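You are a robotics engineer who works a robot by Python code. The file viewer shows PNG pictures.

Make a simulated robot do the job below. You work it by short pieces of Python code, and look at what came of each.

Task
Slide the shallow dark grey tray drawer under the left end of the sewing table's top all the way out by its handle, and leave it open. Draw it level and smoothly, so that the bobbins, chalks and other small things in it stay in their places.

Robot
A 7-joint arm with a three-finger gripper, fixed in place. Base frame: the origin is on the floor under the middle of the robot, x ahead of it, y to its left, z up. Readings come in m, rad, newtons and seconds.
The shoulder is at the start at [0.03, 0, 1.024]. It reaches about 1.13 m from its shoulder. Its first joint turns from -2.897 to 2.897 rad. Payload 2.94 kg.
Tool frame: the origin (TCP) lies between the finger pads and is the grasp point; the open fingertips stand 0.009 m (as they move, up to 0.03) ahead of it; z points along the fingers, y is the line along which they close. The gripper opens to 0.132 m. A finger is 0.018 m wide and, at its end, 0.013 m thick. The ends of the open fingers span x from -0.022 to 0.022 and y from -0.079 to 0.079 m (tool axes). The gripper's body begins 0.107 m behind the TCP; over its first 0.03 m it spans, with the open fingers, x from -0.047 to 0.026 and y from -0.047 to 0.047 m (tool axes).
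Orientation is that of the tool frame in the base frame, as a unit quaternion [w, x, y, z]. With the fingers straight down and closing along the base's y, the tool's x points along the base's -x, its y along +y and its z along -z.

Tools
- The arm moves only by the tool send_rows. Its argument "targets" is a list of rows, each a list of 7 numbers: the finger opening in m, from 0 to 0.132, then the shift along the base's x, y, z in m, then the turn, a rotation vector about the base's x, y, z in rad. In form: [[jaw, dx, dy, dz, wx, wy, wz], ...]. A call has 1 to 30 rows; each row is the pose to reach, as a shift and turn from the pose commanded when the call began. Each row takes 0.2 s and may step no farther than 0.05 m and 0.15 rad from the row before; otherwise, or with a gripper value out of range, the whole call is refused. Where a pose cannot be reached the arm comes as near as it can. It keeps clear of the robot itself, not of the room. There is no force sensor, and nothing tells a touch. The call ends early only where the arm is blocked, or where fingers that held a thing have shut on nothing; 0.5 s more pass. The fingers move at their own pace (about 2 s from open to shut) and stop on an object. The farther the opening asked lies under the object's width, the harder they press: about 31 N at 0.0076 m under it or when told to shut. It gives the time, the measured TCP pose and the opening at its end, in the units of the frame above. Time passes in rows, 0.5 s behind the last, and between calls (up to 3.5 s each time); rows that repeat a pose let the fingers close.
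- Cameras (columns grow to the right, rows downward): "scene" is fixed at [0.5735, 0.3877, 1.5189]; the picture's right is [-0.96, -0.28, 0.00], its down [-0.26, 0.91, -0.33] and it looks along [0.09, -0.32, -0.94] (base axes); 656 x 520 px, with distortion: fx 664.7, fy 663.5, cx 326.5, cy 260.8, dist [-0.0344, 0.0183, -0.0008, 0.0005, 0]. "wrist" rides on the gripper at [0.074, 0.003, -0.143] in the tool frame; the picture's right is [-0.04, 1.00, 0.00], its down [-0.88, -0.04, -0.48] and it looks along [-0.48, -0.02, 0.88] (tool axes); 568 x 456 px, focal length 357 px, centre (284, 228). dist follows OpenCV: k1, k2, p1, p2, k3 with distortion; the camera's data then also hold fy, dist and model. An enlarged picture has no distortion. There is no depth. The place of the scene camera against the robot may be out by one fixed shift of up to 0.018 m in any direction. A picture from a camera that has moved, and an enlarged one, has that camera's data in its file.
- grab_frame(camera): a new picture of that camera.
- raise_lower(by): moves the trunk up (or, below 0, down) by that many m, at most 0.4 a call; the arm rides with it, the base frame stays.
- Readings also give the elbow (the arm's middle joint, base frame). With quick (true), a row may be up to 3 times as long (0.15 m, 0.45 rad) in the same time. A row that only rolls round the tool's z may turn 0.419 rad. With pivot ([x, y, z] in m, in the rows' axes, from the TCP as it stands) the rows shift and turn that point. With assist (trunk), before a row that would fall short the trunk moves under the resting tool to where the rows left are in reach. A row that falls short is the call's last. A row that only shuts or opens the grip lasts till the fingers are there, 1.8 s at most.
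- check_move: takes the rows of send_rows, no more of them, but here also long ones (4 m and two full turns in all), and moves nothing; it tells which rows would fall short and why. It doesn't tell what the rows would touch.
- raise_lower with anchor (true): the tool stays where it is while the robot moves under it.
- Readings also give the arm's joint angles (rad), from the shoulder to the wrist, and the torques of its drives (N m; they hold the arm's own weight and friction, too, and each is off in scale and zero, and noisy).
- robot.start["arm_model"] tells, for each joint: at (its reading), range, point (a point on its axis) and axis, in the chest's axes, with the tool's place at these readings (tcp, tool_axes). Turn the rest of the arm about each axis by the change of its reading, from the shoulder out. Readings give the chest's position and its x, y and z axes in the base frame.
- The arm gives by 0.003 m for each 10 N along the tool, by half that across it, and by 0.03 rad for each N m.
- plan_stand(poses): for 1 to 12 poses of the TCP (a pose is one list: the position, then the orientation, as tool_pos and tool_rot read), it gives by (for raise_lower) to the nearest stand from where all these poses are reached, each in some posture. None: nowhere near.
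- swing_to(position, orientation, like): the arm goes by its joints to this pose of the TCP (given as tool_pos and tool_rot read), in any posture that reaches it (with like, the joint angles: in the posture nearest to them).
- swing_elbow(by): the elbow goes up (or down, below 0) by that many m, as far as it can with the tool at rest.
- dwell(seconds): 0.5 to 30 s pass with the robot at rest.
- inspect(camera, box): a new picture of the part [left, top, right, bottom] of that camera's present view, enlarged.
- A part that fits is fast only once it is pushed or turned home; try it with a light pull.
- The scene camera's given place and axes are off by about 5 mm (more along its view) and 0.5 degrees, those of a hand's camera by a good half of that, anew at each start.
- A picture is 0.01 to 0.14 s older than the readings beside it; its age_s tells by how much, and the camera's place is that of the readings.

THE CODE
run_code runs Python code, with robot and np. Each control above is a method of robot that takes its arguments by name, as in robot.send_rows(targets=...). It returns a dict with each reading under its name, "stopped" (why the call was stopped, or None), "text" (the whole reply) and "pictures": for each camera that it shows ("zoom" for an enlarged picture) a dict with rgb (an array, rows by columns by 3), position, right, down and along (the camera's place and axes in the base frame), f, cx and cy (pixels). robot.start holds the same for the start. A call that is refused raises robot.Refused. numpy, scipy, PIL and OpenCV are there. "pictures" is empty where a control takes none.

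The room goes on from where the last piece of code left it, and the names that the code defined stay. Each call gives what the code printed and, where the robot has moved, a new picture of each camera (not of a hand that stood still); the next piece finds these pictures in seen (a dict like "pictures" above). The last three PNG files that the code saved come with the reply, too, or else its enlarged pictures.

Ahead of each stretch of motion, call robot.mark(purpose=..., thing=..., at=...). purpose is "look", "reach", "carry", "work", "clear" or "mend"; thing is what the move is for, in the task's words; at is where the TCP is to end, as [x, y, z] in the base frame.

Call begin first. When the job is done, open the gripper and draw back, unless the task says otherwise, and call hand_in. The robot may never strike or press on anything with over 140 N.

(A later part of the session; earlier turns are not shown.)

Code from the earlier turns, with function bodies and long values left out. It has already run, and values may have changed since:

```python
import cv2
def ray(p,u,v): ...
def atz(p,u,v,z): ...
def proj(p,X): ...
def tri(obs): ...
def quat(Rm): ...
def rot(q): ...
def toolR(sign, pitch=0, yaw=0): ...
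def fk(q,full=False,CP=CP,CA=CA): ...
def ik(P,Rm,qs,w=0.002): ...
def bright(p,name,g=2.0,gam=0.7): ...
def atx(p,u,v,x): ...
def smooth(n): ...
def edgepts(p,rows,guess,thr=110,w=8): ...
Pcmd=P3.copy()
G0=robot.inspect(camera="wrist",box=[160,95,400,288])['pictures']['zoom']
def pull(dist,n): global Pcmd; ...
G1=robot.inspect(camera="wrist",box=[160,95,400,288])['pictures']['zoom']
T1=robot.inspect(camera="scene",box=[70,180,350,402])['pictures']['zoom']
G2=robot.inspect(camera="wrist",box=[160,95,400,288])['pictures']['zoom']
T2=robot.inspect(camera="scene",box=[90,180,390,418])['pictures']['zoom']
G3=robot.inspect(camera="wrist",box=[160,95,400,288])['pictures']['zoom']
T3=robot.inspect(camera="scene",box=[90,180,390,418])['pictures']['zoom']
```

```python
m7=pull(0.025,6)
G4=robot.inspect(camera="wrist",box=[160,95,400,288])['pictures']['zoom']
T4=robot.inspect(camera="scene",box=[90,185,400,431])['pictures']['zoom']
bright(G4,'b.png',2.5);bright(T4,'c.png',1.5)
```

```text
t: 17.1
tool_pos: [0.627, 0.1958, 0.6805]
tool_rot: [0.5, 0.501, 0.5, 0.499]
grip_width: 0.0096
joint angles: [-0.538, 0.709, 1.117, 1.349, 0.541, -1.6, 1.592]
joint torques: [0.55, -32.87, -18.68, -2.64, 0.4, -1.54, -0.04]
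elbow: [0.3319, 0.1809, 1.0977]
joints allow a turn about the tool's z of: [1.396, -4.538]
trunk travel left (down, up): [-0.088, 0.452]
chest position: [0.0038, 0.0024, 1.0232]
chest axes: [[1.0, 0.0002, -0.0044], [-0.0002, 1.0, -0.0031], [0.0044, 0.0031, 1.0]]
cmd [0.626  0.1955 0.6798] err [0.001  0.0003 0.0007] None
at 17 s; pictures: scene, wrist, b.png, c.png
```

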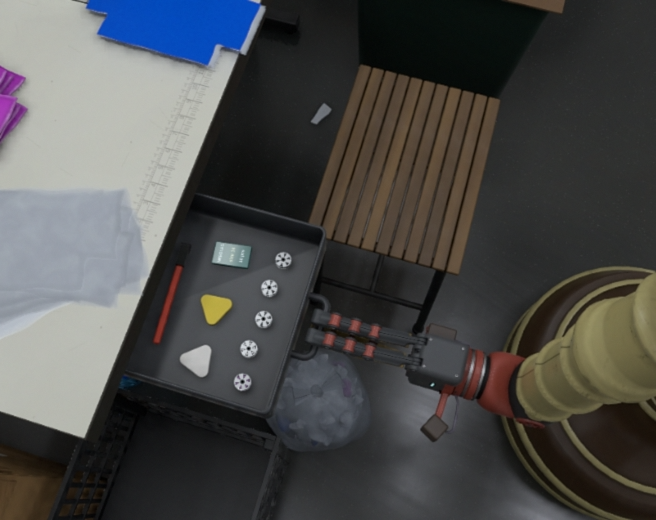

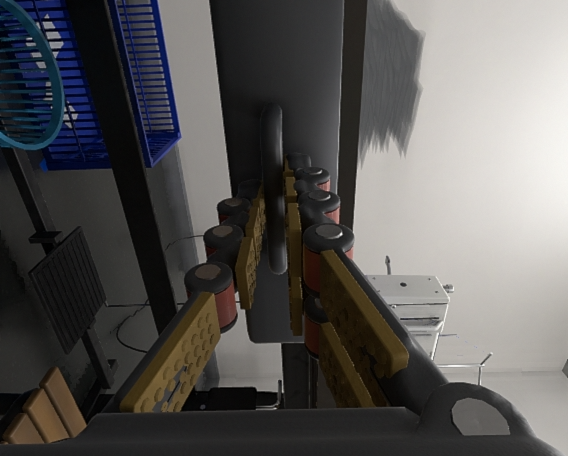

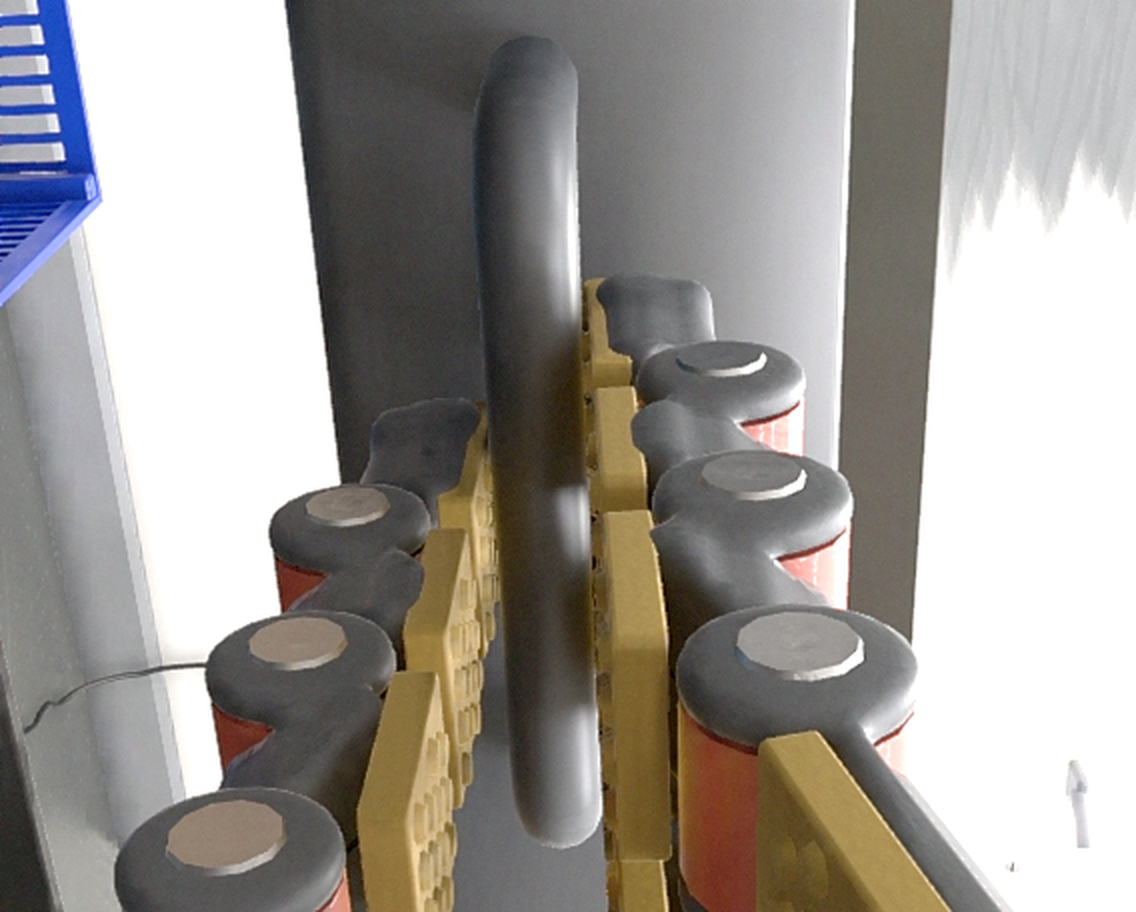

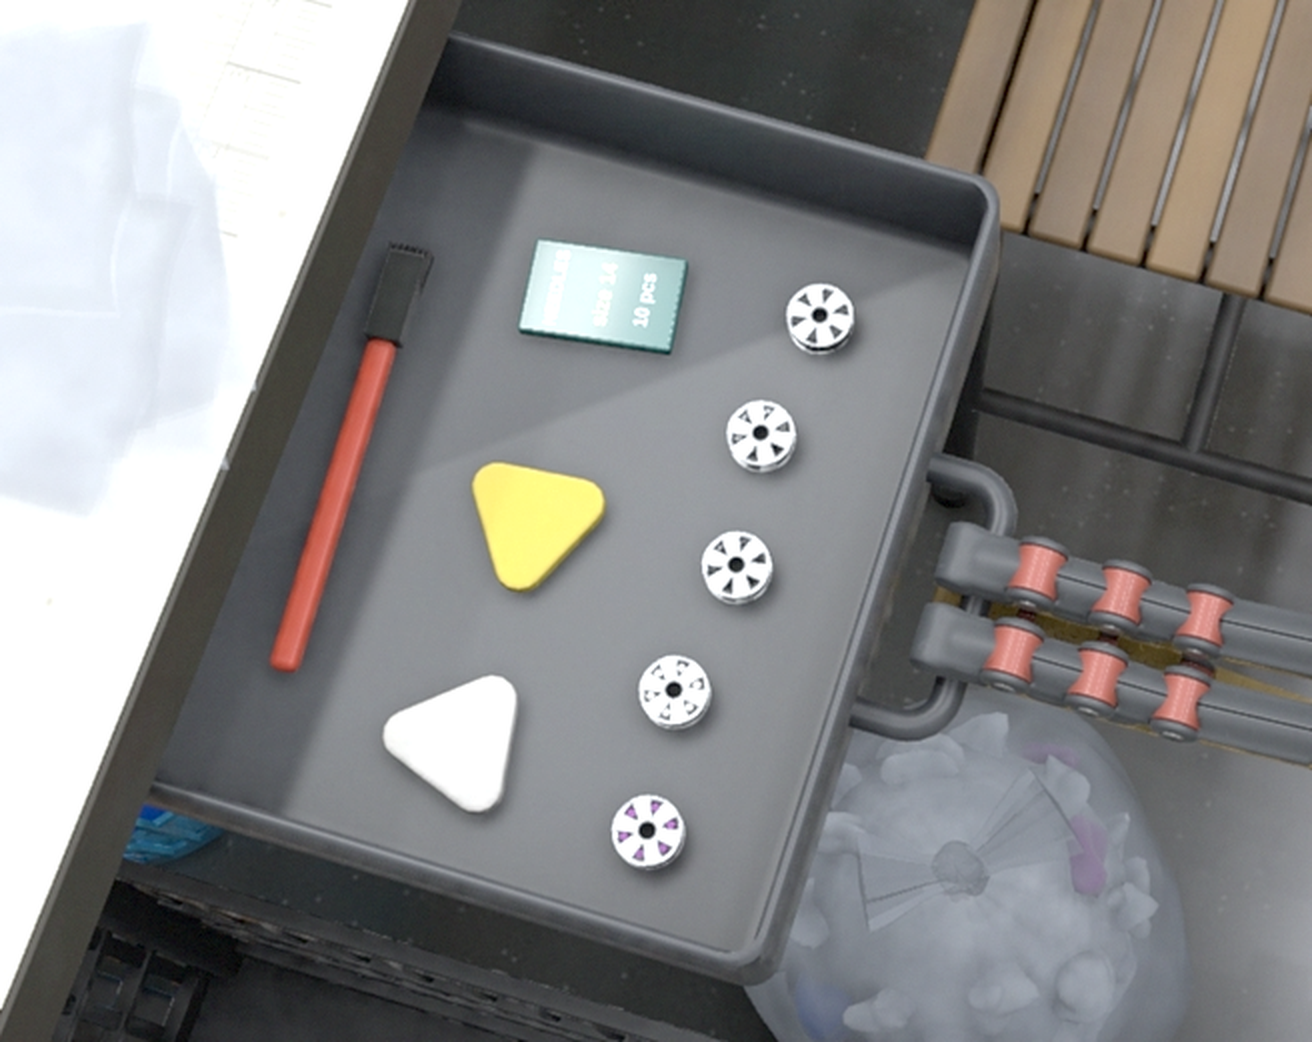

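```python
m8=pull(0.012,4)
G5=robot.inspect(camera="wrist",box=[160,95,400,288])['pictures']['zoom']
T5=robot.inspect(camera="scene",box=[90,185,400,431])['pictures']['zoom']
bright(G5,'b.png',2.5);bright(T5,'c.png',1.5)
```

```text
t: 18.2
tool_pos: [0.6144, 0.1948, 0.6804]
tool_rot: [0.499, 0.502, 0.501, 0.498]
grip_width: 0.0096
joint angles: [-0.553, 0.698, 1.131, 1.365, 0.557, -1.618, 1.602]
joint torques: [1.23, -31.1, -17.45, -2.22, 0.0, -1.42, 0.06]
elbow: [0.326, 0.184, 1.0956]
joints allow a turn about the tool's z of: [1.396, -4.538]
trunk travel left (down, up): [-0.088, 0.452]
chest position: [0.0036, 0.0023, 1.0232]
chest axes: [[1.0, -0.0001, -0.0042], [0.0001, 1.0, -0.0031], [0.0042, 0.0031, 1.0]]
cmd [0.614  0.1955 0.6798] err [ 0.0004 -0.0007  0.0006] None
at 18 s; pictures: scene, wrist, b.png, c.png
```

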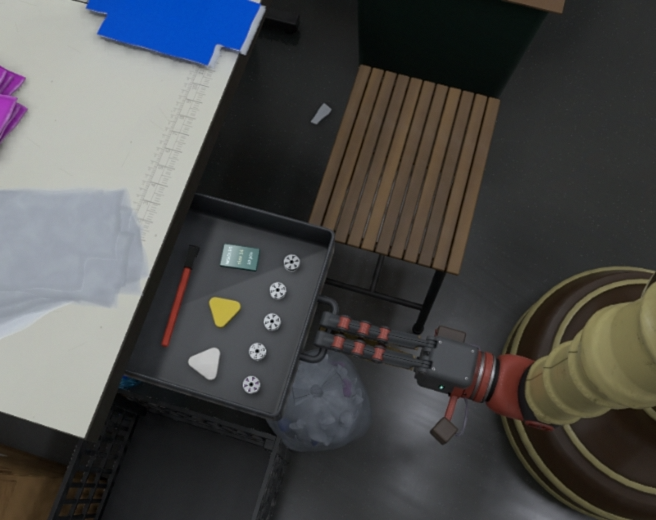

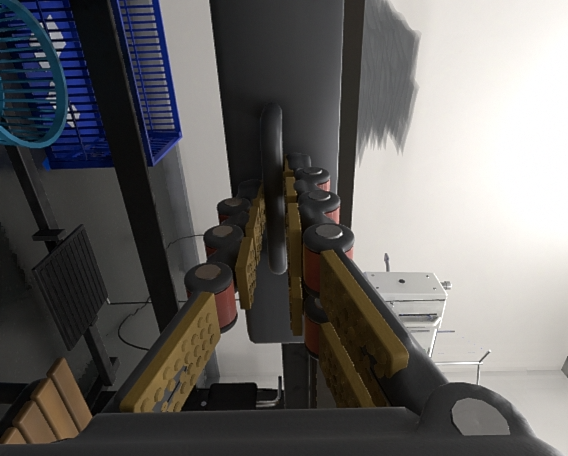

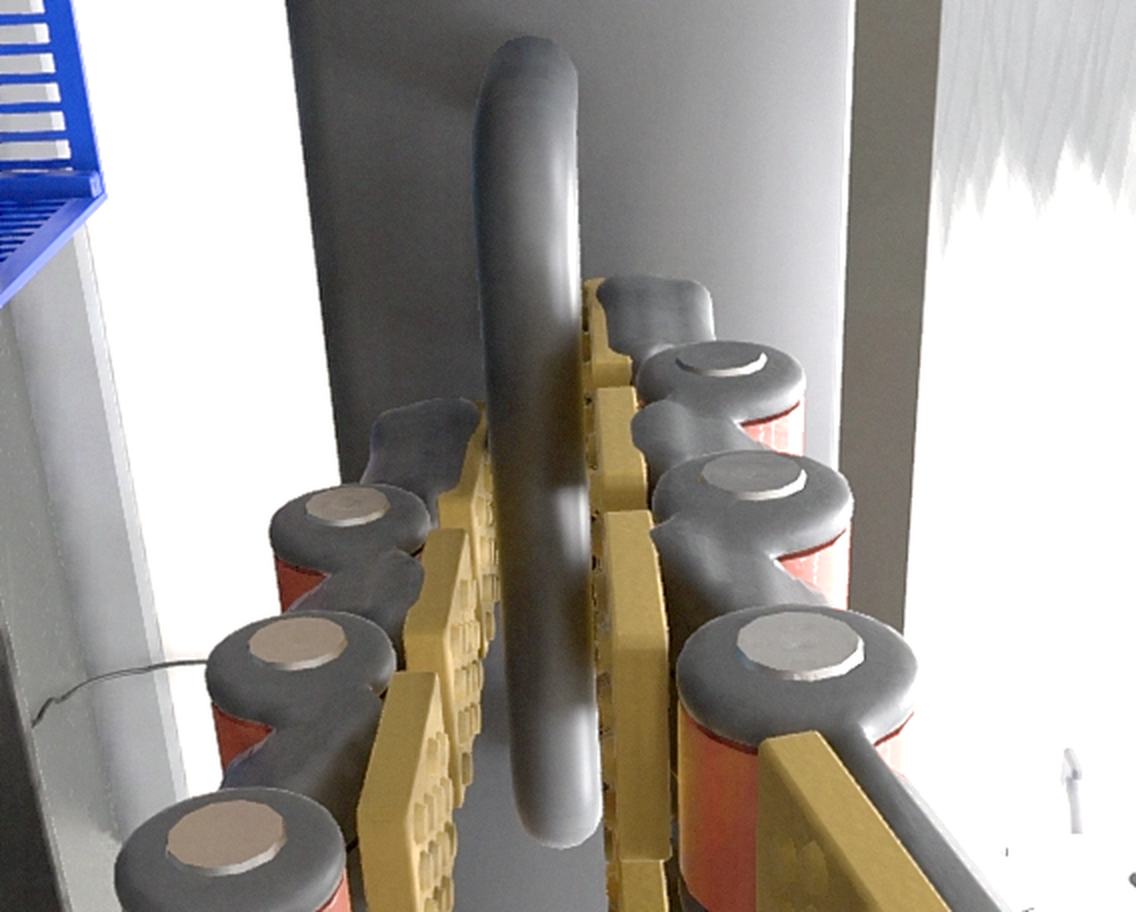

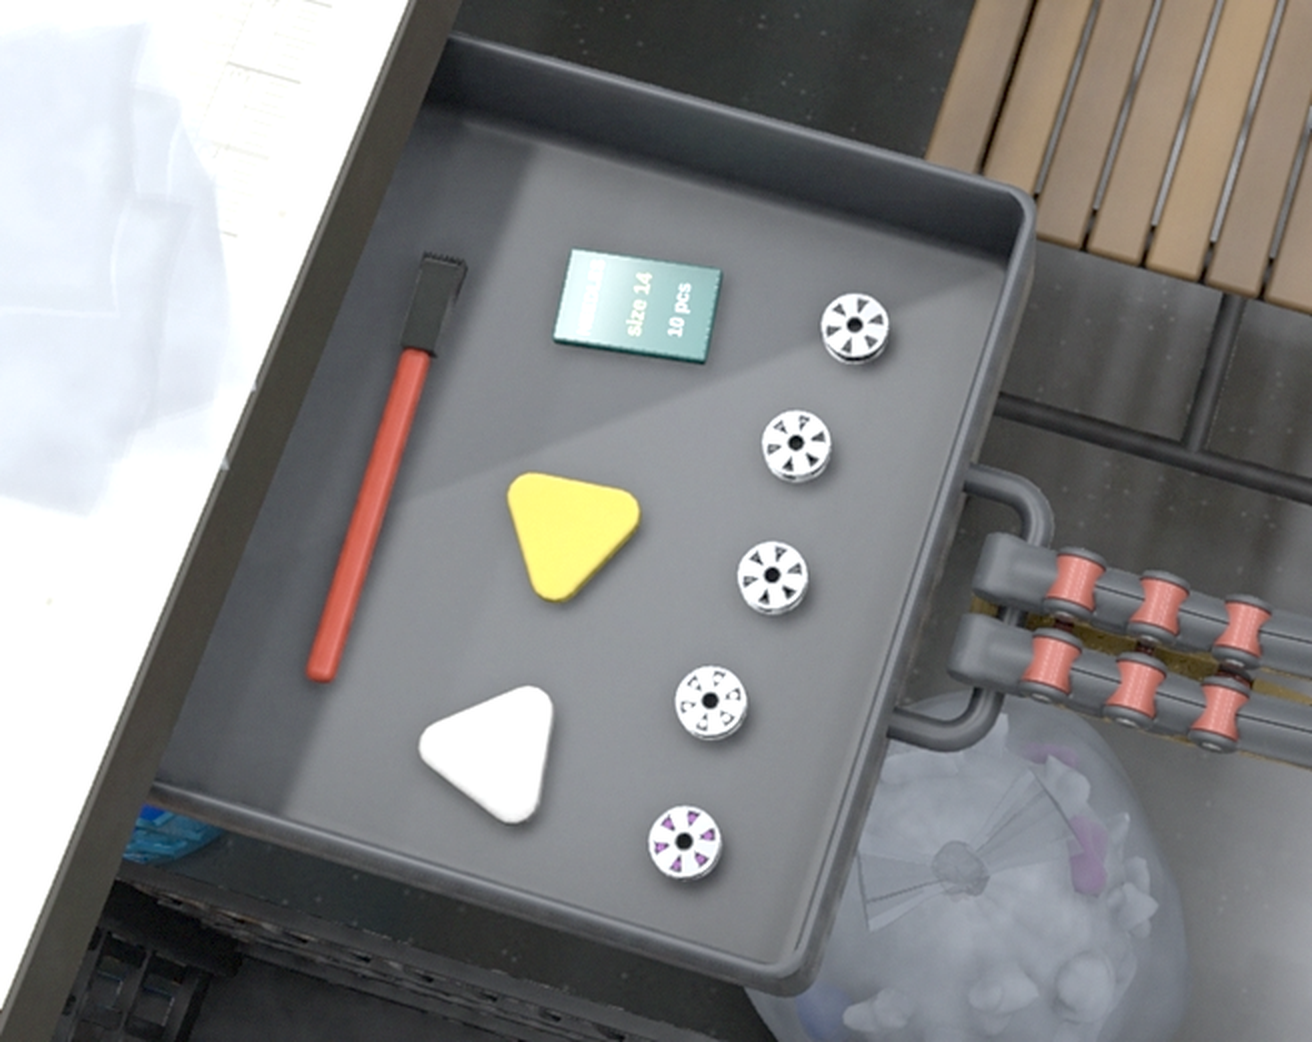

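```python
m9=pull(0.025,6)
G6=robot.inspect(camera="wrist",box=[160,95,400,288])['pictures']['zoom']
T6=robot.inspect(camera="scene",box=[90,185,400,431])['pictures']['zoom']
bright(G6,'b.png',2.5);bright(T6,'c.png',1.5)
```

```text
t: 20.1
tool_pos: [0.5896, 0.1959, 0.6781]
tool_rot: [0.499, 0.502, 0.501, 0.498]
grip_width: 0.0
joint angles: [-0.592, 0.681, 1.161, 1.395, 0.595, -1.649, 1.627]
joint torques: [-0.08, -33.58, -20.14, -4.08, 0.11, -1.92, 0.05]
elbow: [0.3155, 0.1919, 1.0974]
joints allow a turn about the tool's z of: [1.396, -4.712]
trunk travel left (down, up): [-0.088, 0.452]
chest position: [0.0037, 0.0023, 1.0232]
chest axes: [[1.0, 0.0002, -0.0044], [-0.0002, 1.0, -0.003], [0.0044, 0.003, 1.0]]
stopped in row 6: the held thing left the tool; the commanded pose is now the measured one
cmd [0.589  0.1955 0.6798] err [ 0.0006  0.0004 -0.0017] stopped in row 6: the held thing left the tool; the commanded pose is now the measured one
at 20 s; pictures: scene, wrist, b.png, c.png
```

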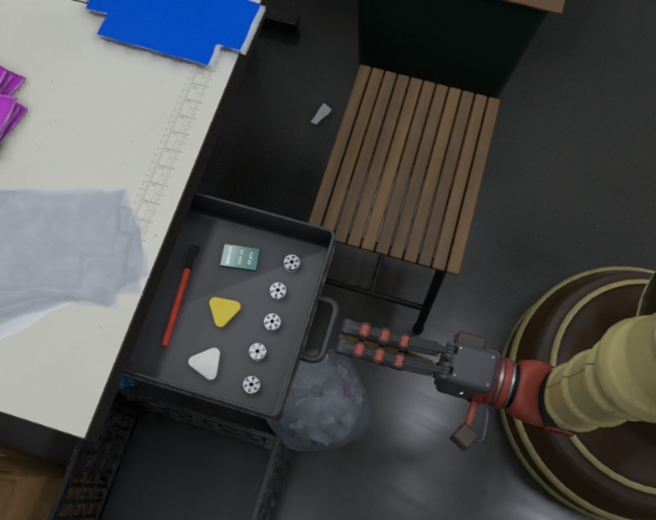

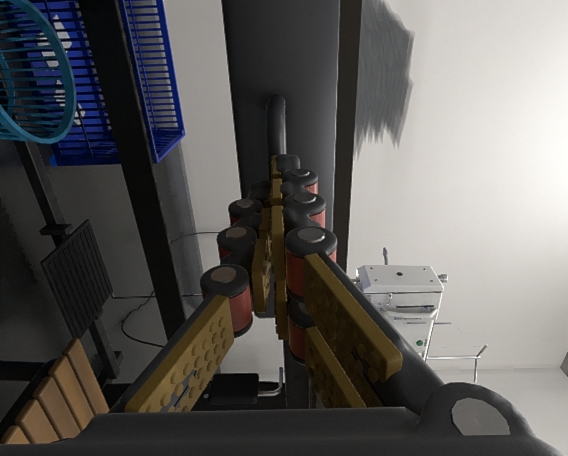

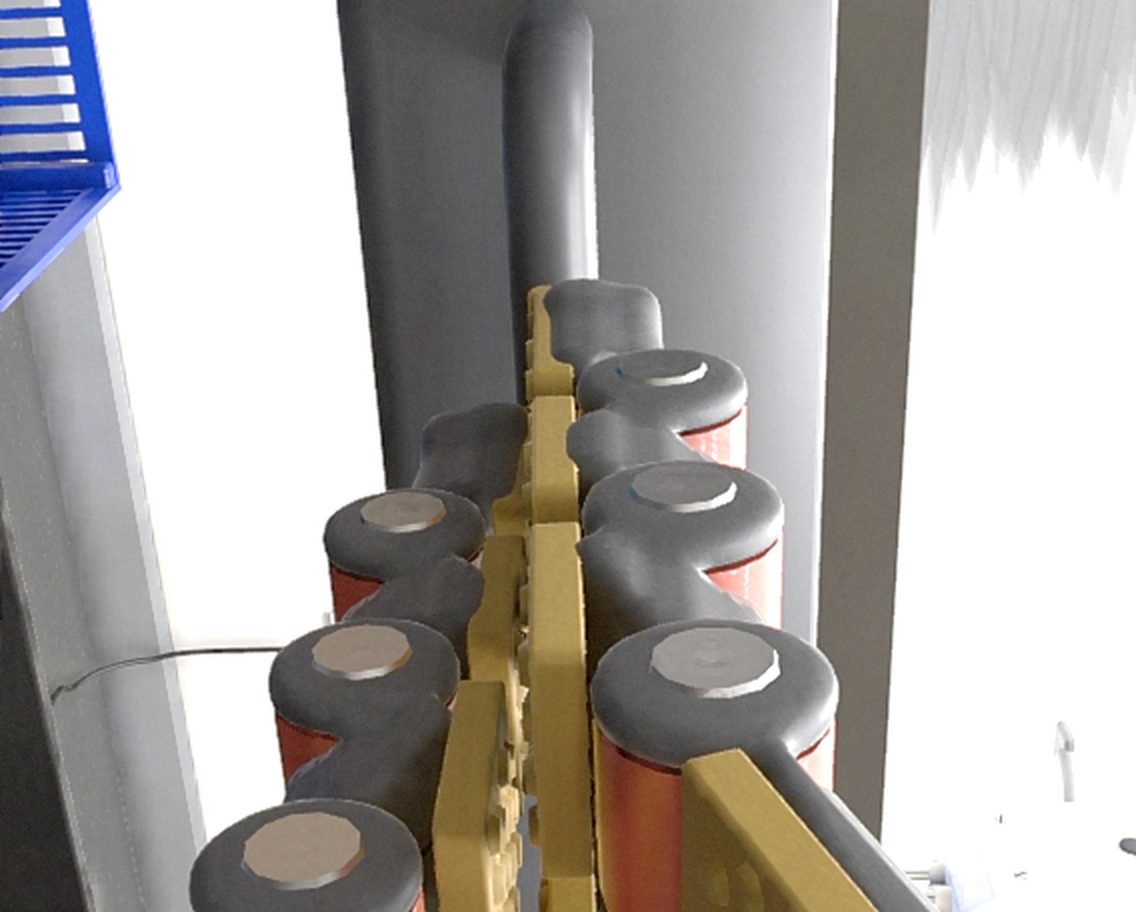

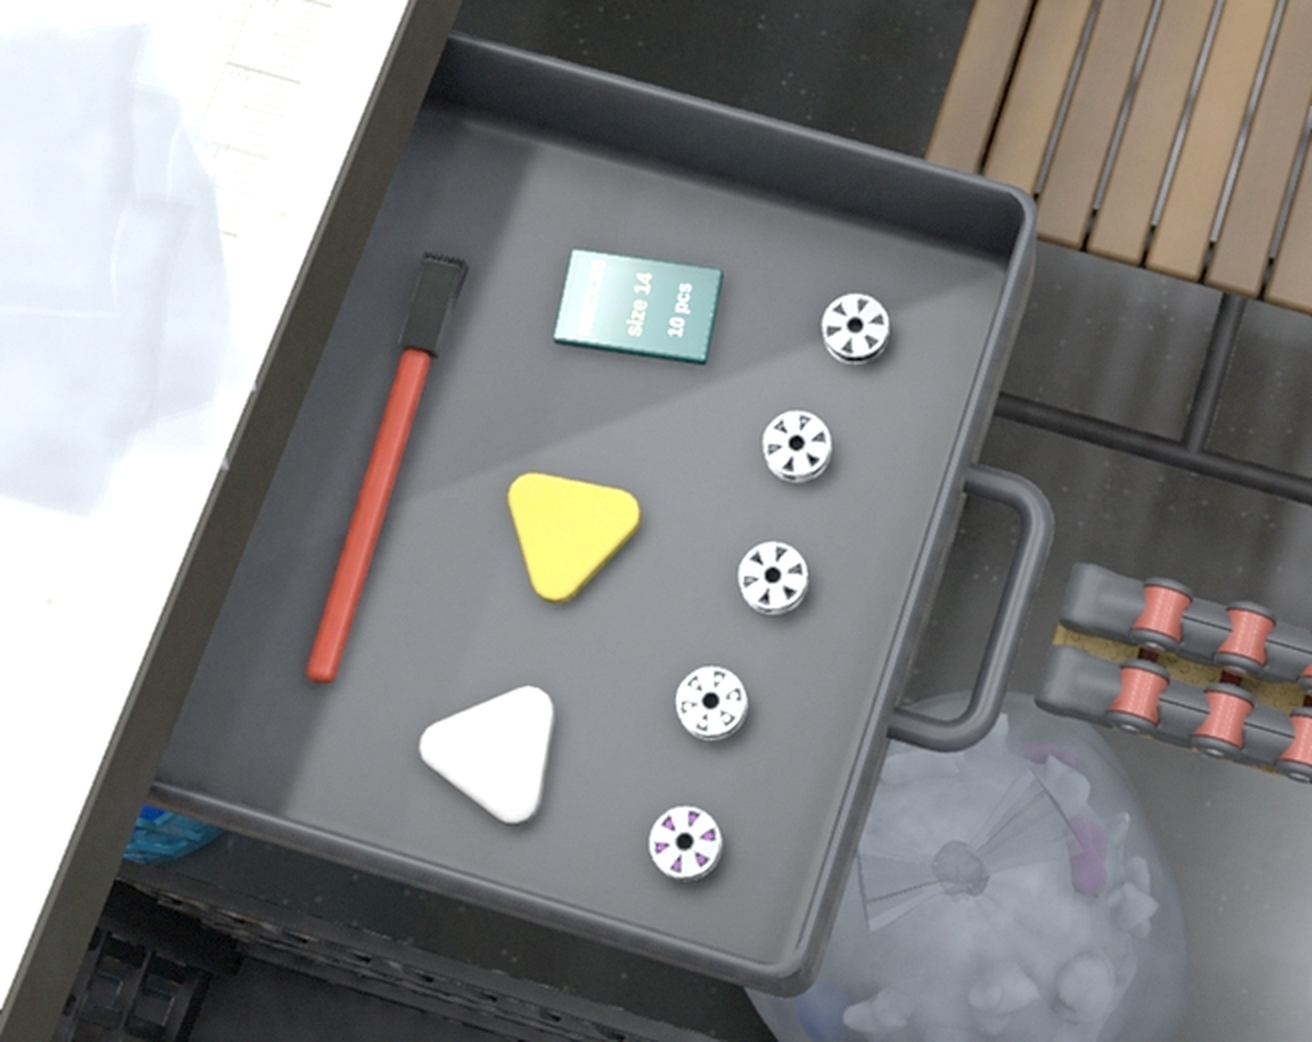

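```python
from scipy import ndimage as ni
def cen(p,u,v,kind):
    im=p['rgb'].astype(float)
    if kind=='y':
        m=(im[...,0]-im[...,2]>0.4*im[...,0])&(im[...,1]>0.7*im[...,0])&(im[...,0]>50)
        L,_=ni.label(m);m=L==L[int(v),int(u)]
        c=ni.center_of_mass(m);return c[1],c[0]
    g=im.mean(2);m=g<70
    L,_=ni.label(m);m=L==L[int(round(v)),int(round(u))]
    m=ni.binary_dilation(m,iterations=1);w=np.clip(150-g,0,None)*m
    c=ni.center_of_mass(w);return c[1],c[0]
Ts=[T1,T2,T3,T4,T5,T6];cmd=[0.13,0.165,0.195,0.22,0.232,0.257]
bob=[[(709,290),(640,418),(608,562),(535,698),(501,851)],
     [(681,301),(618,421),(590,556),(523,684),(493,828)],
     [(771,326),(709,447),(683,583),(617,712),(589,856)],
     [(820,315),(760,432),(736,565),(674,689),(648,830)],
     [(855,324),(796,443),(772,575),(710,700),(684,841)],
     [(855,324),(796,443),(772,575),(710,700),(684,841)]]
prev=None
for p,c,b in zip(Ts,cmd,bob):
    X=np.array([atz(p,*cen(p,u/2,v/2,'b'),0.667) for u,v in b])
    print(c,X.mean(0), None if prev is None else ((prev-X)[:,:2]*1000).round(2).T.tolist())
    prev=X
```

```text
0.13 [0.8063 0.204  0.667 ] None
0.165 [0.7707 0.2041 0.667 ] [[35.55, 35.55, 35.55, 35.55, 35.57], [-0.11, -0.11, -0.06, -0.08, -0.05]]
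0.195 [0.7409 0.2043 0.667 ] [[29.83, 29.79, 29.86, 29.85, 29.84], [-0.16, -0.15, -0.16, -0.11, -0.15]]
0.22 [0.716  0.2044 0.667 ] [[24.86, 24.89, 24.86, 24.87, 24.89], [-0.2, -0.14, -0.16, -0.16, -0.15]]
0.232 [0.7041 0.2045 0.667 ] [[11.85, 11.86, 11.87, 11.88, 11.86], [-0.01, -0.04, -0.07, -0.07, -0.03]]
0.257 [0.704  0.2045 0.667 ] [[0.18, 0.16, 0.15, 0.14, 0.15], [-0.04, -0.03, 0.01, 0.02, 0.01]]
at 20 s; pictures: none, as the robot has not moved
```

```python
def shift(pa,pb,box):
    a=pa['rgb'].astype(np.float32).mean(2)[box[1]:box[3],box[0]:box[2]];b=pb['rgb'].astype(np.float32).mean(2)[box[1]:box[3],box[0]:box[2]]
    Wm=np.eye(2,3,dtype=np.float32)
    cc,Wm=cv2.findTransformECC(a,b,Wm,cv2.MOTION_TRANSLATION,(3,200,1e-6),None,3)
    return Wm[:,2]*0.61
for nme,bx in (('front rim',(415,300,447,345)),('front rim2',(470,140,500,200)),('yellow',(245,228,328,308)),('white',(200,335,285,420)),('needles',(270,118,368,188)),('bobbin',(362,265,410,312))):
    print(nme,shift(T5,T6,bx))
print('bar',atz(T6,1036/2,530/2,0.68),atz(T6,983/2,710/2,0.68),'front',atz(T6,968/2,478/2,0.68),atz(T6,892/2,724/2,0.68),'pad tip',atz(T6,1056/2,632/2,0.678))
print('tips',[atz(T6,u/2,v/2,0.688) for u,v in ((1075,567),(1036,700))])
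```

```text
front rim [ 0.2578 12.2141]
front rim2 [ 0.4239 -0.6751]
yellow [0.1043 0.0432]
white [0.1207 0.0384]
needles [0.1265 0.0412]
bobbin [0.1345 0.0333]
bar [0.6252 0.171  0.68  ] [0.6252 0.2297 0.68  ] front [0.6502 0.1609 0.68  ] [0.6504 0.2414 0.68  ] pad tip [0.6106 0.1998 0.678 ]
tips [array([0.6101, 0.181 , 0.688 ]), array([0.6102, 0.2238, 0.688 ])]
at 20 s; pictures: none, as the robot has not moved
```

```python
Pcmd=np.array(m9['tool_pos'])
d=np.array([0.0295,0,0.002])
robot.mark(purpose="mend",thing="handle of the dark grey tray drawer",at=(Pcmd+d).tolist())
rows=[[0.023,0,0,0,0,0,0]]+[[0.023,float(d[0]*a),0,float(d[2]*b),0,0,0] for a,b in zip(smooth(4),[0.7,1,1,1])]+[[0.0,*d.tolist(),0,0,0]]
m10=robot.send_rows(targets=rows);Pcmd=Pcmd+d
print(m10['text'])
T7=robot.inspect(camera="scene",box=[90,185,400,431])['pictures']['zoom']
G7=robot.inspect(camera="wrist",box=[160,95,400,288])['pictures']['zoom']
print('drawer shift on regrip mm',shift(T6,T7,(245,228,328,308)))
if m10['stopped'] is None and 0.007<m10['grip_width']<0.012:
    m11=pull(0.008,4)
    T8=robot.inspect(camera="scene",box=[90,185,400,431])['pictures']['zoom']
    G8=robot.inspect(camera="wrist",box=[160,95,400,288])['pictures']['zoom']
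    print('drawer shift on pull mm',shift(T6,T8,(245,228,328,308)))
    bright(T7,'a.png',1.5);bright(G8,'b.png',2.5);bright(T8,'c.png',1.5)
```

```text
t: 22.9
tool_pos: [0.6196, 0.1945, 0.6803]
tool_rot: [0.5, 0.502, 0.502, 0.497]
grip_width: 0.0092
joint angles: [-0.546, 0.696, 1.129, 1.36, 0.548, -1.606, 1.595]
joint torques: [-0.03, -37.29, -23.58, -5.48, 0.08, -2.41, -0.12]
elbow: [0.3283, 0.1821, 1.0993]
joints allow a turn about the tool's z of: [1.396, -4.538]
trunk travel left (down, up): [-0.088, 0.452]
chest position: [0.0041, 0.0023, 1.0231]
chest axes: [[1.0, 0.0, -0.0046], [0.0, 1.0, -0.0031], [0.0046, 0.0031, 1.0]]
drawer shift on regrip mm [0.2268 0.0536]
t: 23.9
tool_pos: [0.6196, 0.1946, 0.6804]
tool_rot: [0.499, 0.502, 0.502, 0.497]
grip_width: 0.0092
joint angles: [-0.55, 0.689, 1.133, 1.365, 0.553, -1.611, 1.597]
joint torques: [-8.53, -34.58, -14.85, 1.23, -0.15, -3.83, 0.04]
elbow: [0.3311, 0.1817, 1.1044]
joints allow a turn about the tool's z of: [1.396, -4.712]
trunk travel left (down, up): [-0.088, 0.452]
chest position: [0.0069, 0.0027, 1.0244]
chest axes: [[1.0, -0.0002, -0.0077], [0.0002, 1.0, -0.0033], [0.0077, 0.0033, 1.0]]
cmd [0.6111 0.1959 0.6801] err [ 0.0085 -0.0013  0.0003] None
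drawer shift on pull mm [0.2231 0.067 ]
at 24 s; pictures: scene, wrist, a.png, b.png, c.png
```

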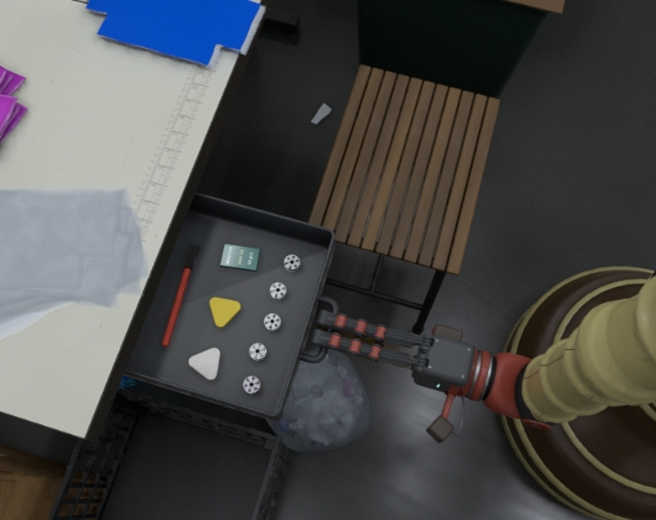

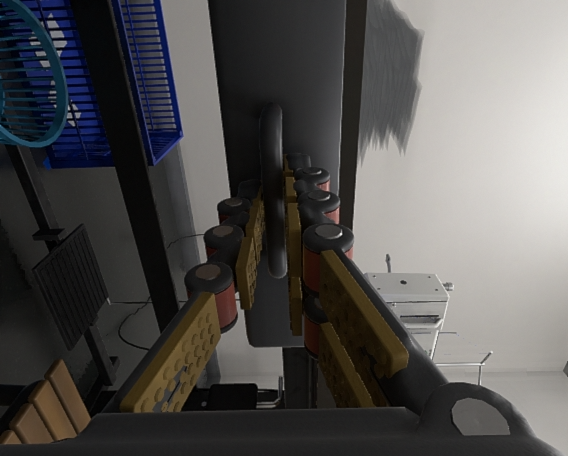

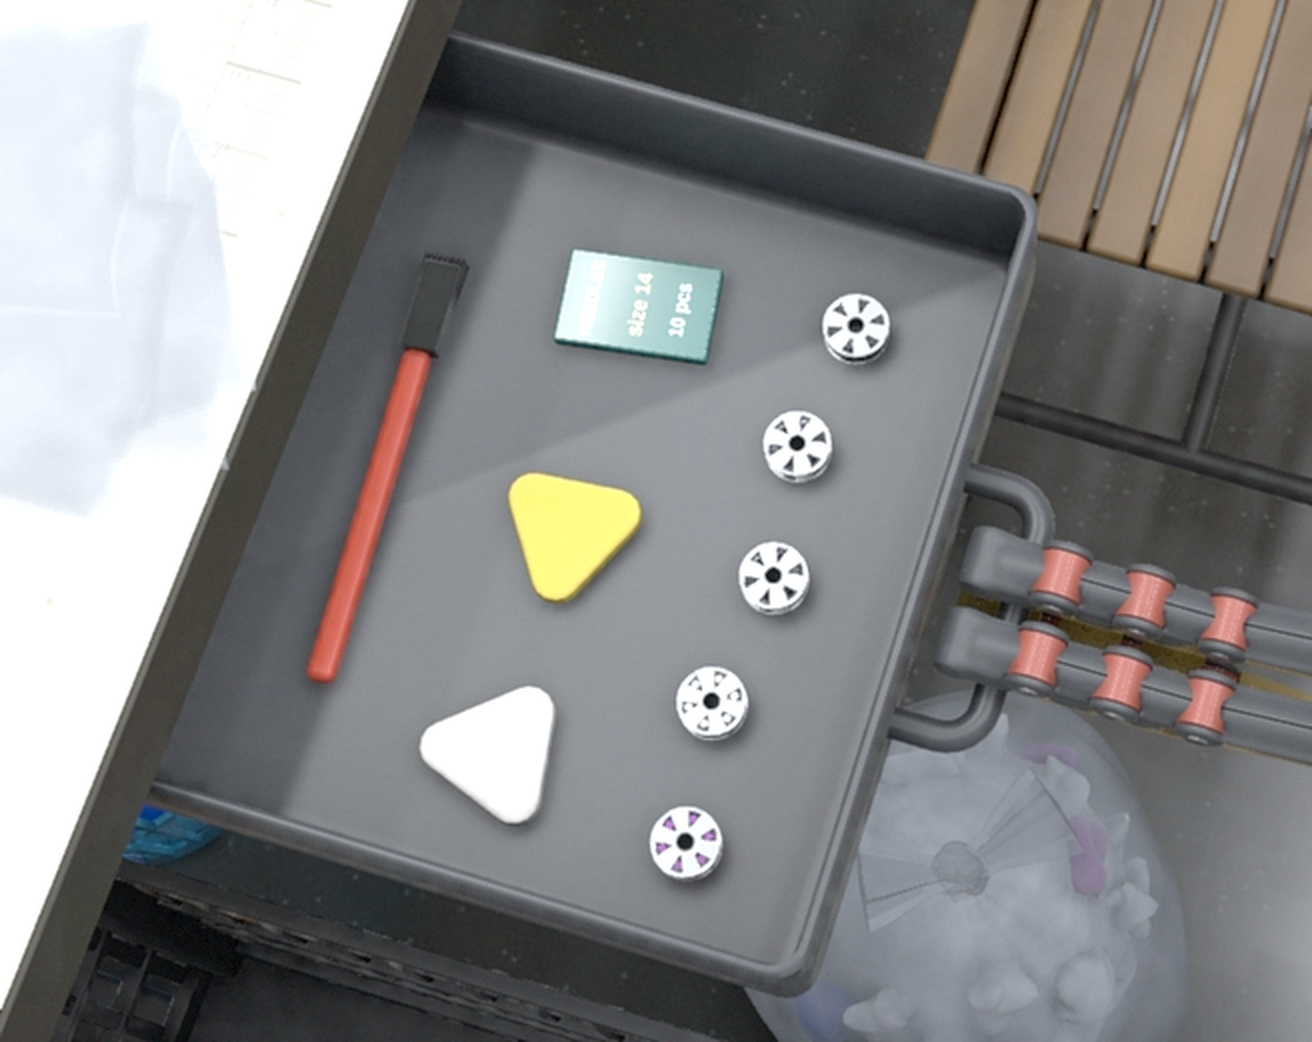

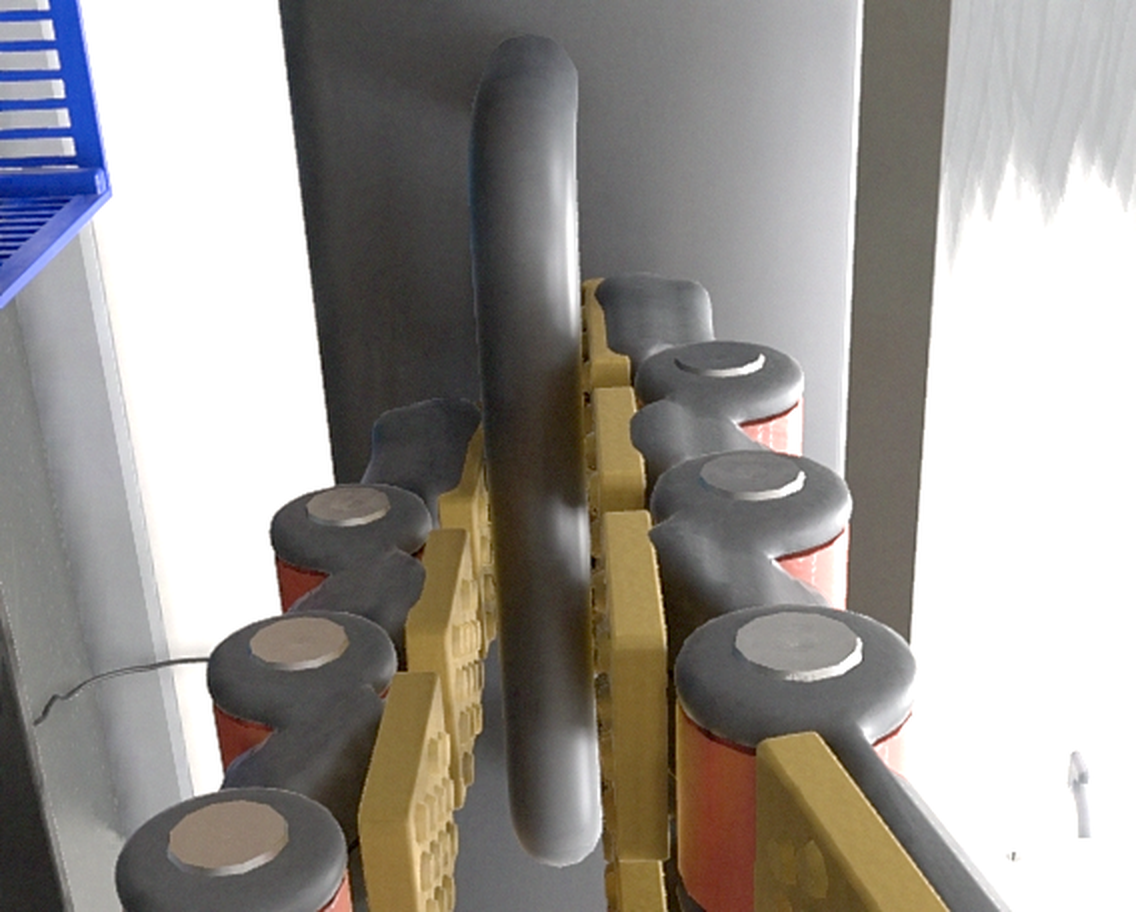

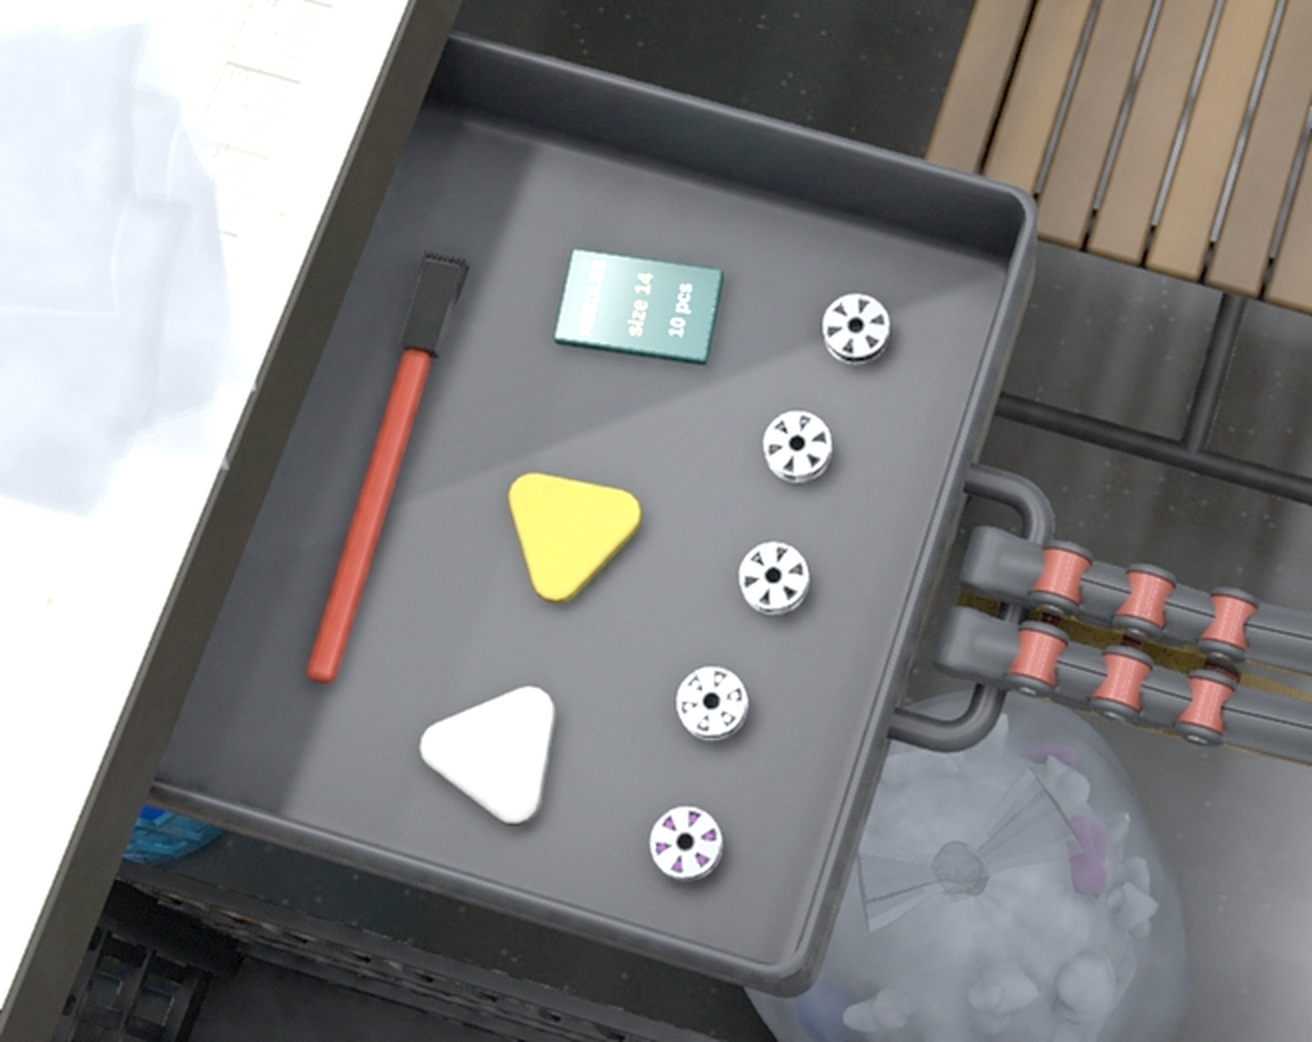

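```python
n=9
sx=smooth(n);t=np.clip((np.arange(1,n+1)-3)/(n-3),0,1);sz=3*t**2-2*t**3
rows=[[0.035,0,0,0,0,0,0]]+[[float(0.035+(0.132-0.035)*(i+1)/n),float(-0.10*sx[i]),0,float(0.07*sz[i]),0,0,0] for i in range(n)]
rows[-1][0]=0.132
c=robot.check_move(targets=rows)['text'];print(c)
if 'every row is in reach' in c:
    robot.mark(purpose="clear",thing="handle of the dark grey tray drawer",at=(Pcmd+[-0.10,0,0.07]).tolist())
    m12=robot.send_rows(targets=rows);print(m12['text'])
    T9=robot.inspect(camera="scene",box=[90,185,400,431])['pictures']['zoom']
    print('drawer shift after release mm',shift(T8,T9,(245,228,328,308)))
    G9=robot.inspect(camera="wrist",box=[60,0,360,240])['pictures']['zoom']
    bright(G9,'b.png',2.5);bright(T9,'c.png',1.5)
```

```text
every row is in reach
t: 26.9
tool_pos: [0.5103, 0.196, 0.7512]
tool_rot: [0.5, 0.502, 0.5, 0.498]
grip_width: 0.1321
joint angles: [-0.747, 0.426, 1.229, 1.649, 0.757, -1.684, 1.684]
joint torques: [-0.84, -26.8, -19.92, -2.98, 0.37, -1.8, -0.13]
elbow: [0.2594, 0.2122, 1.17]
joints allow a turn about the tool's z of: [1.396, -4.712]
trunk travel left (down, up): [-0.088, 0.452]
chest position: [0.004, 0.0026, 1.0228]
chest axes: [[1.0, 0.0, -0.0031], [0.0, 1.0, -0.003], [0.0031, 0.003, 1.0]]
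drawer shift after release mm [0.0141 0.0055]
at 27 s; pictures: scene, wrist, b.png, c.png
```

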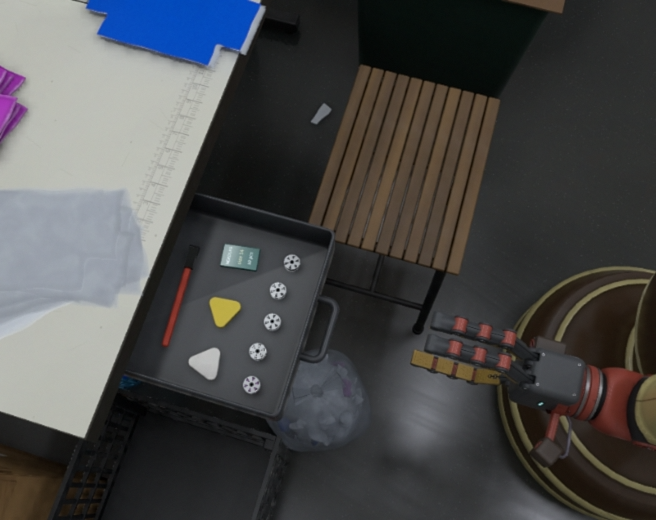

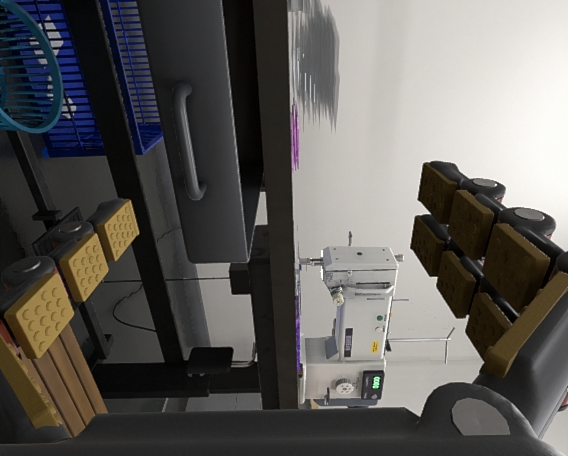

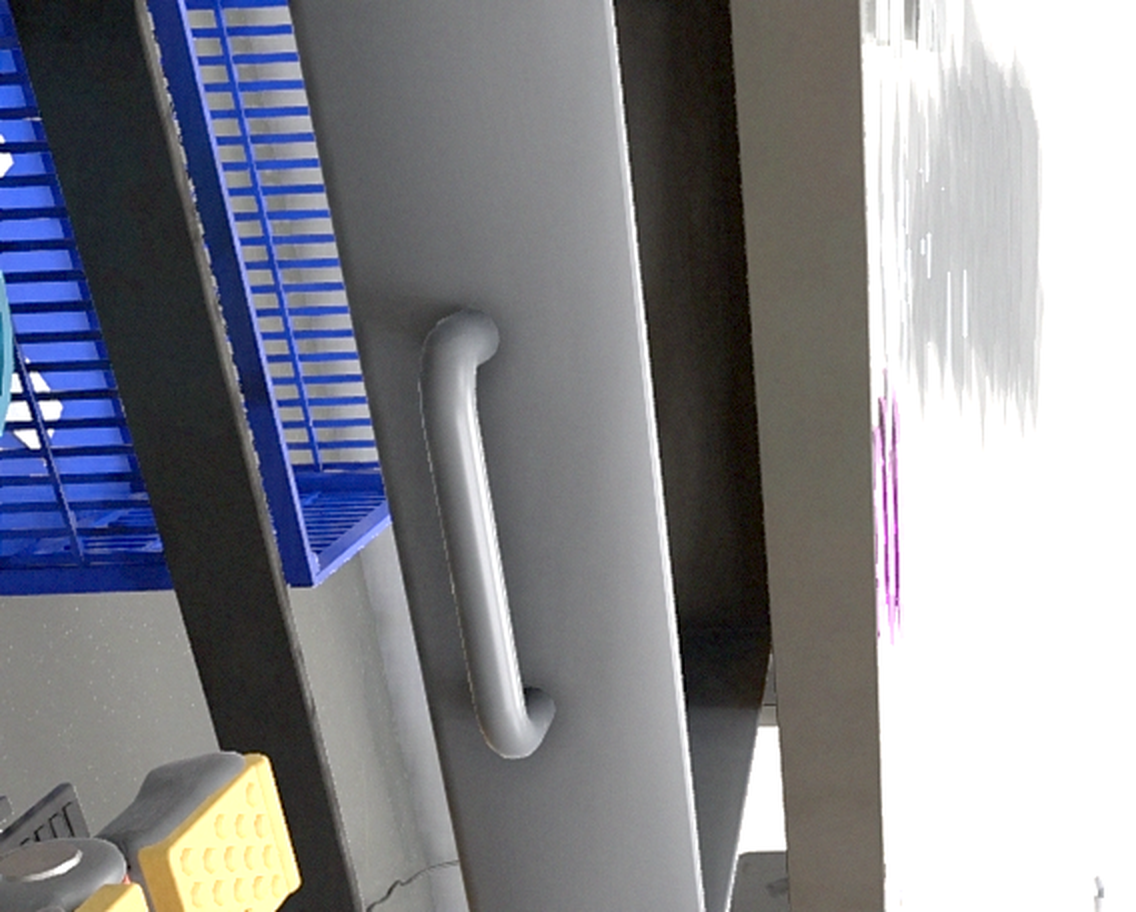

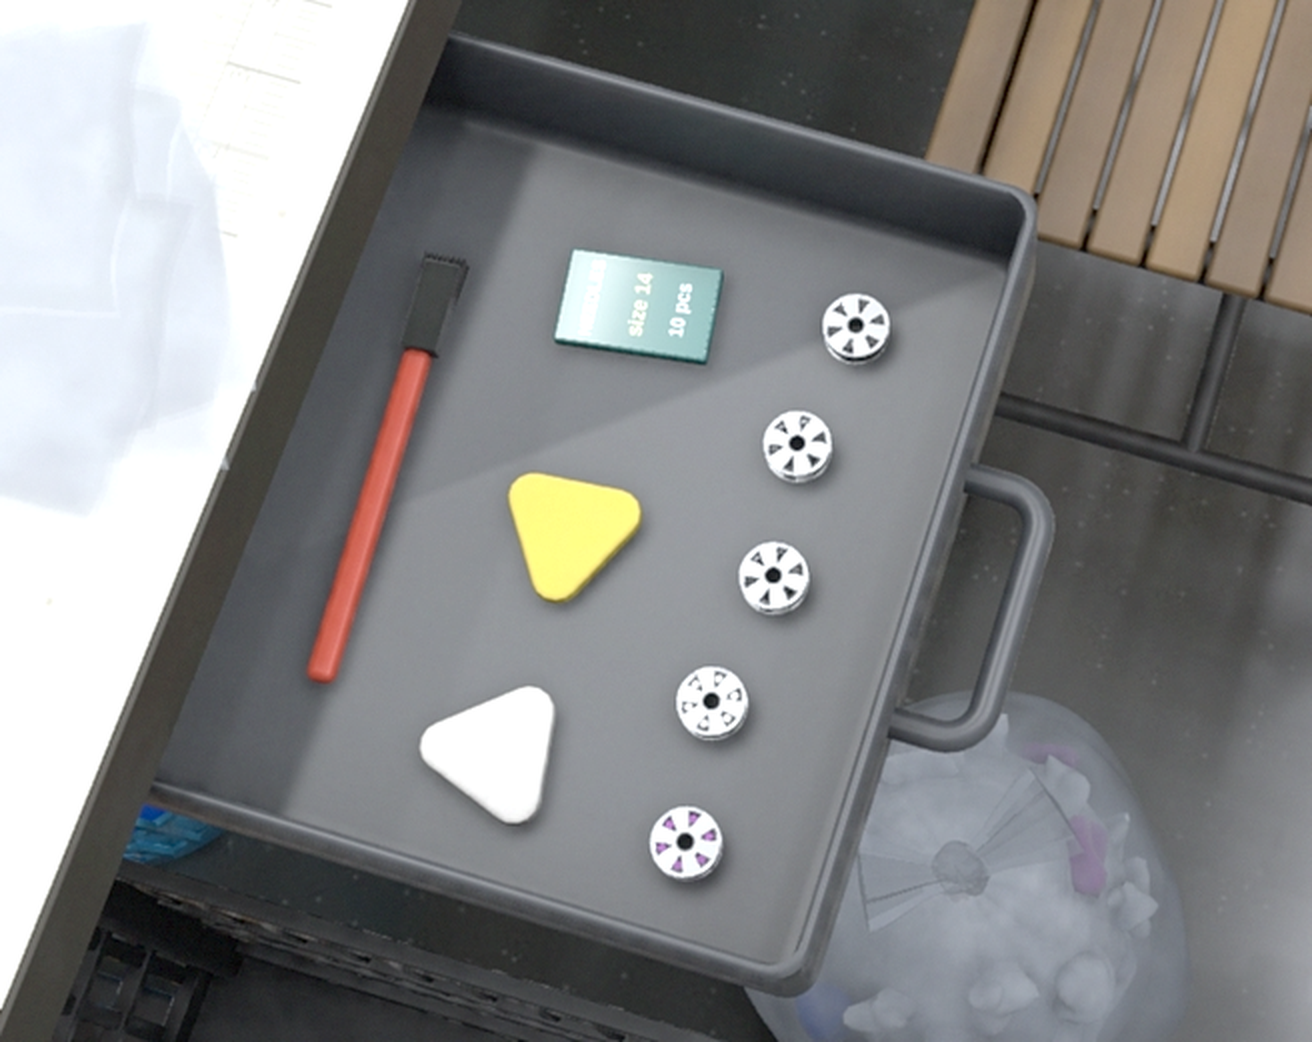

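Request:
hand_in()

```text
Handed in.
```

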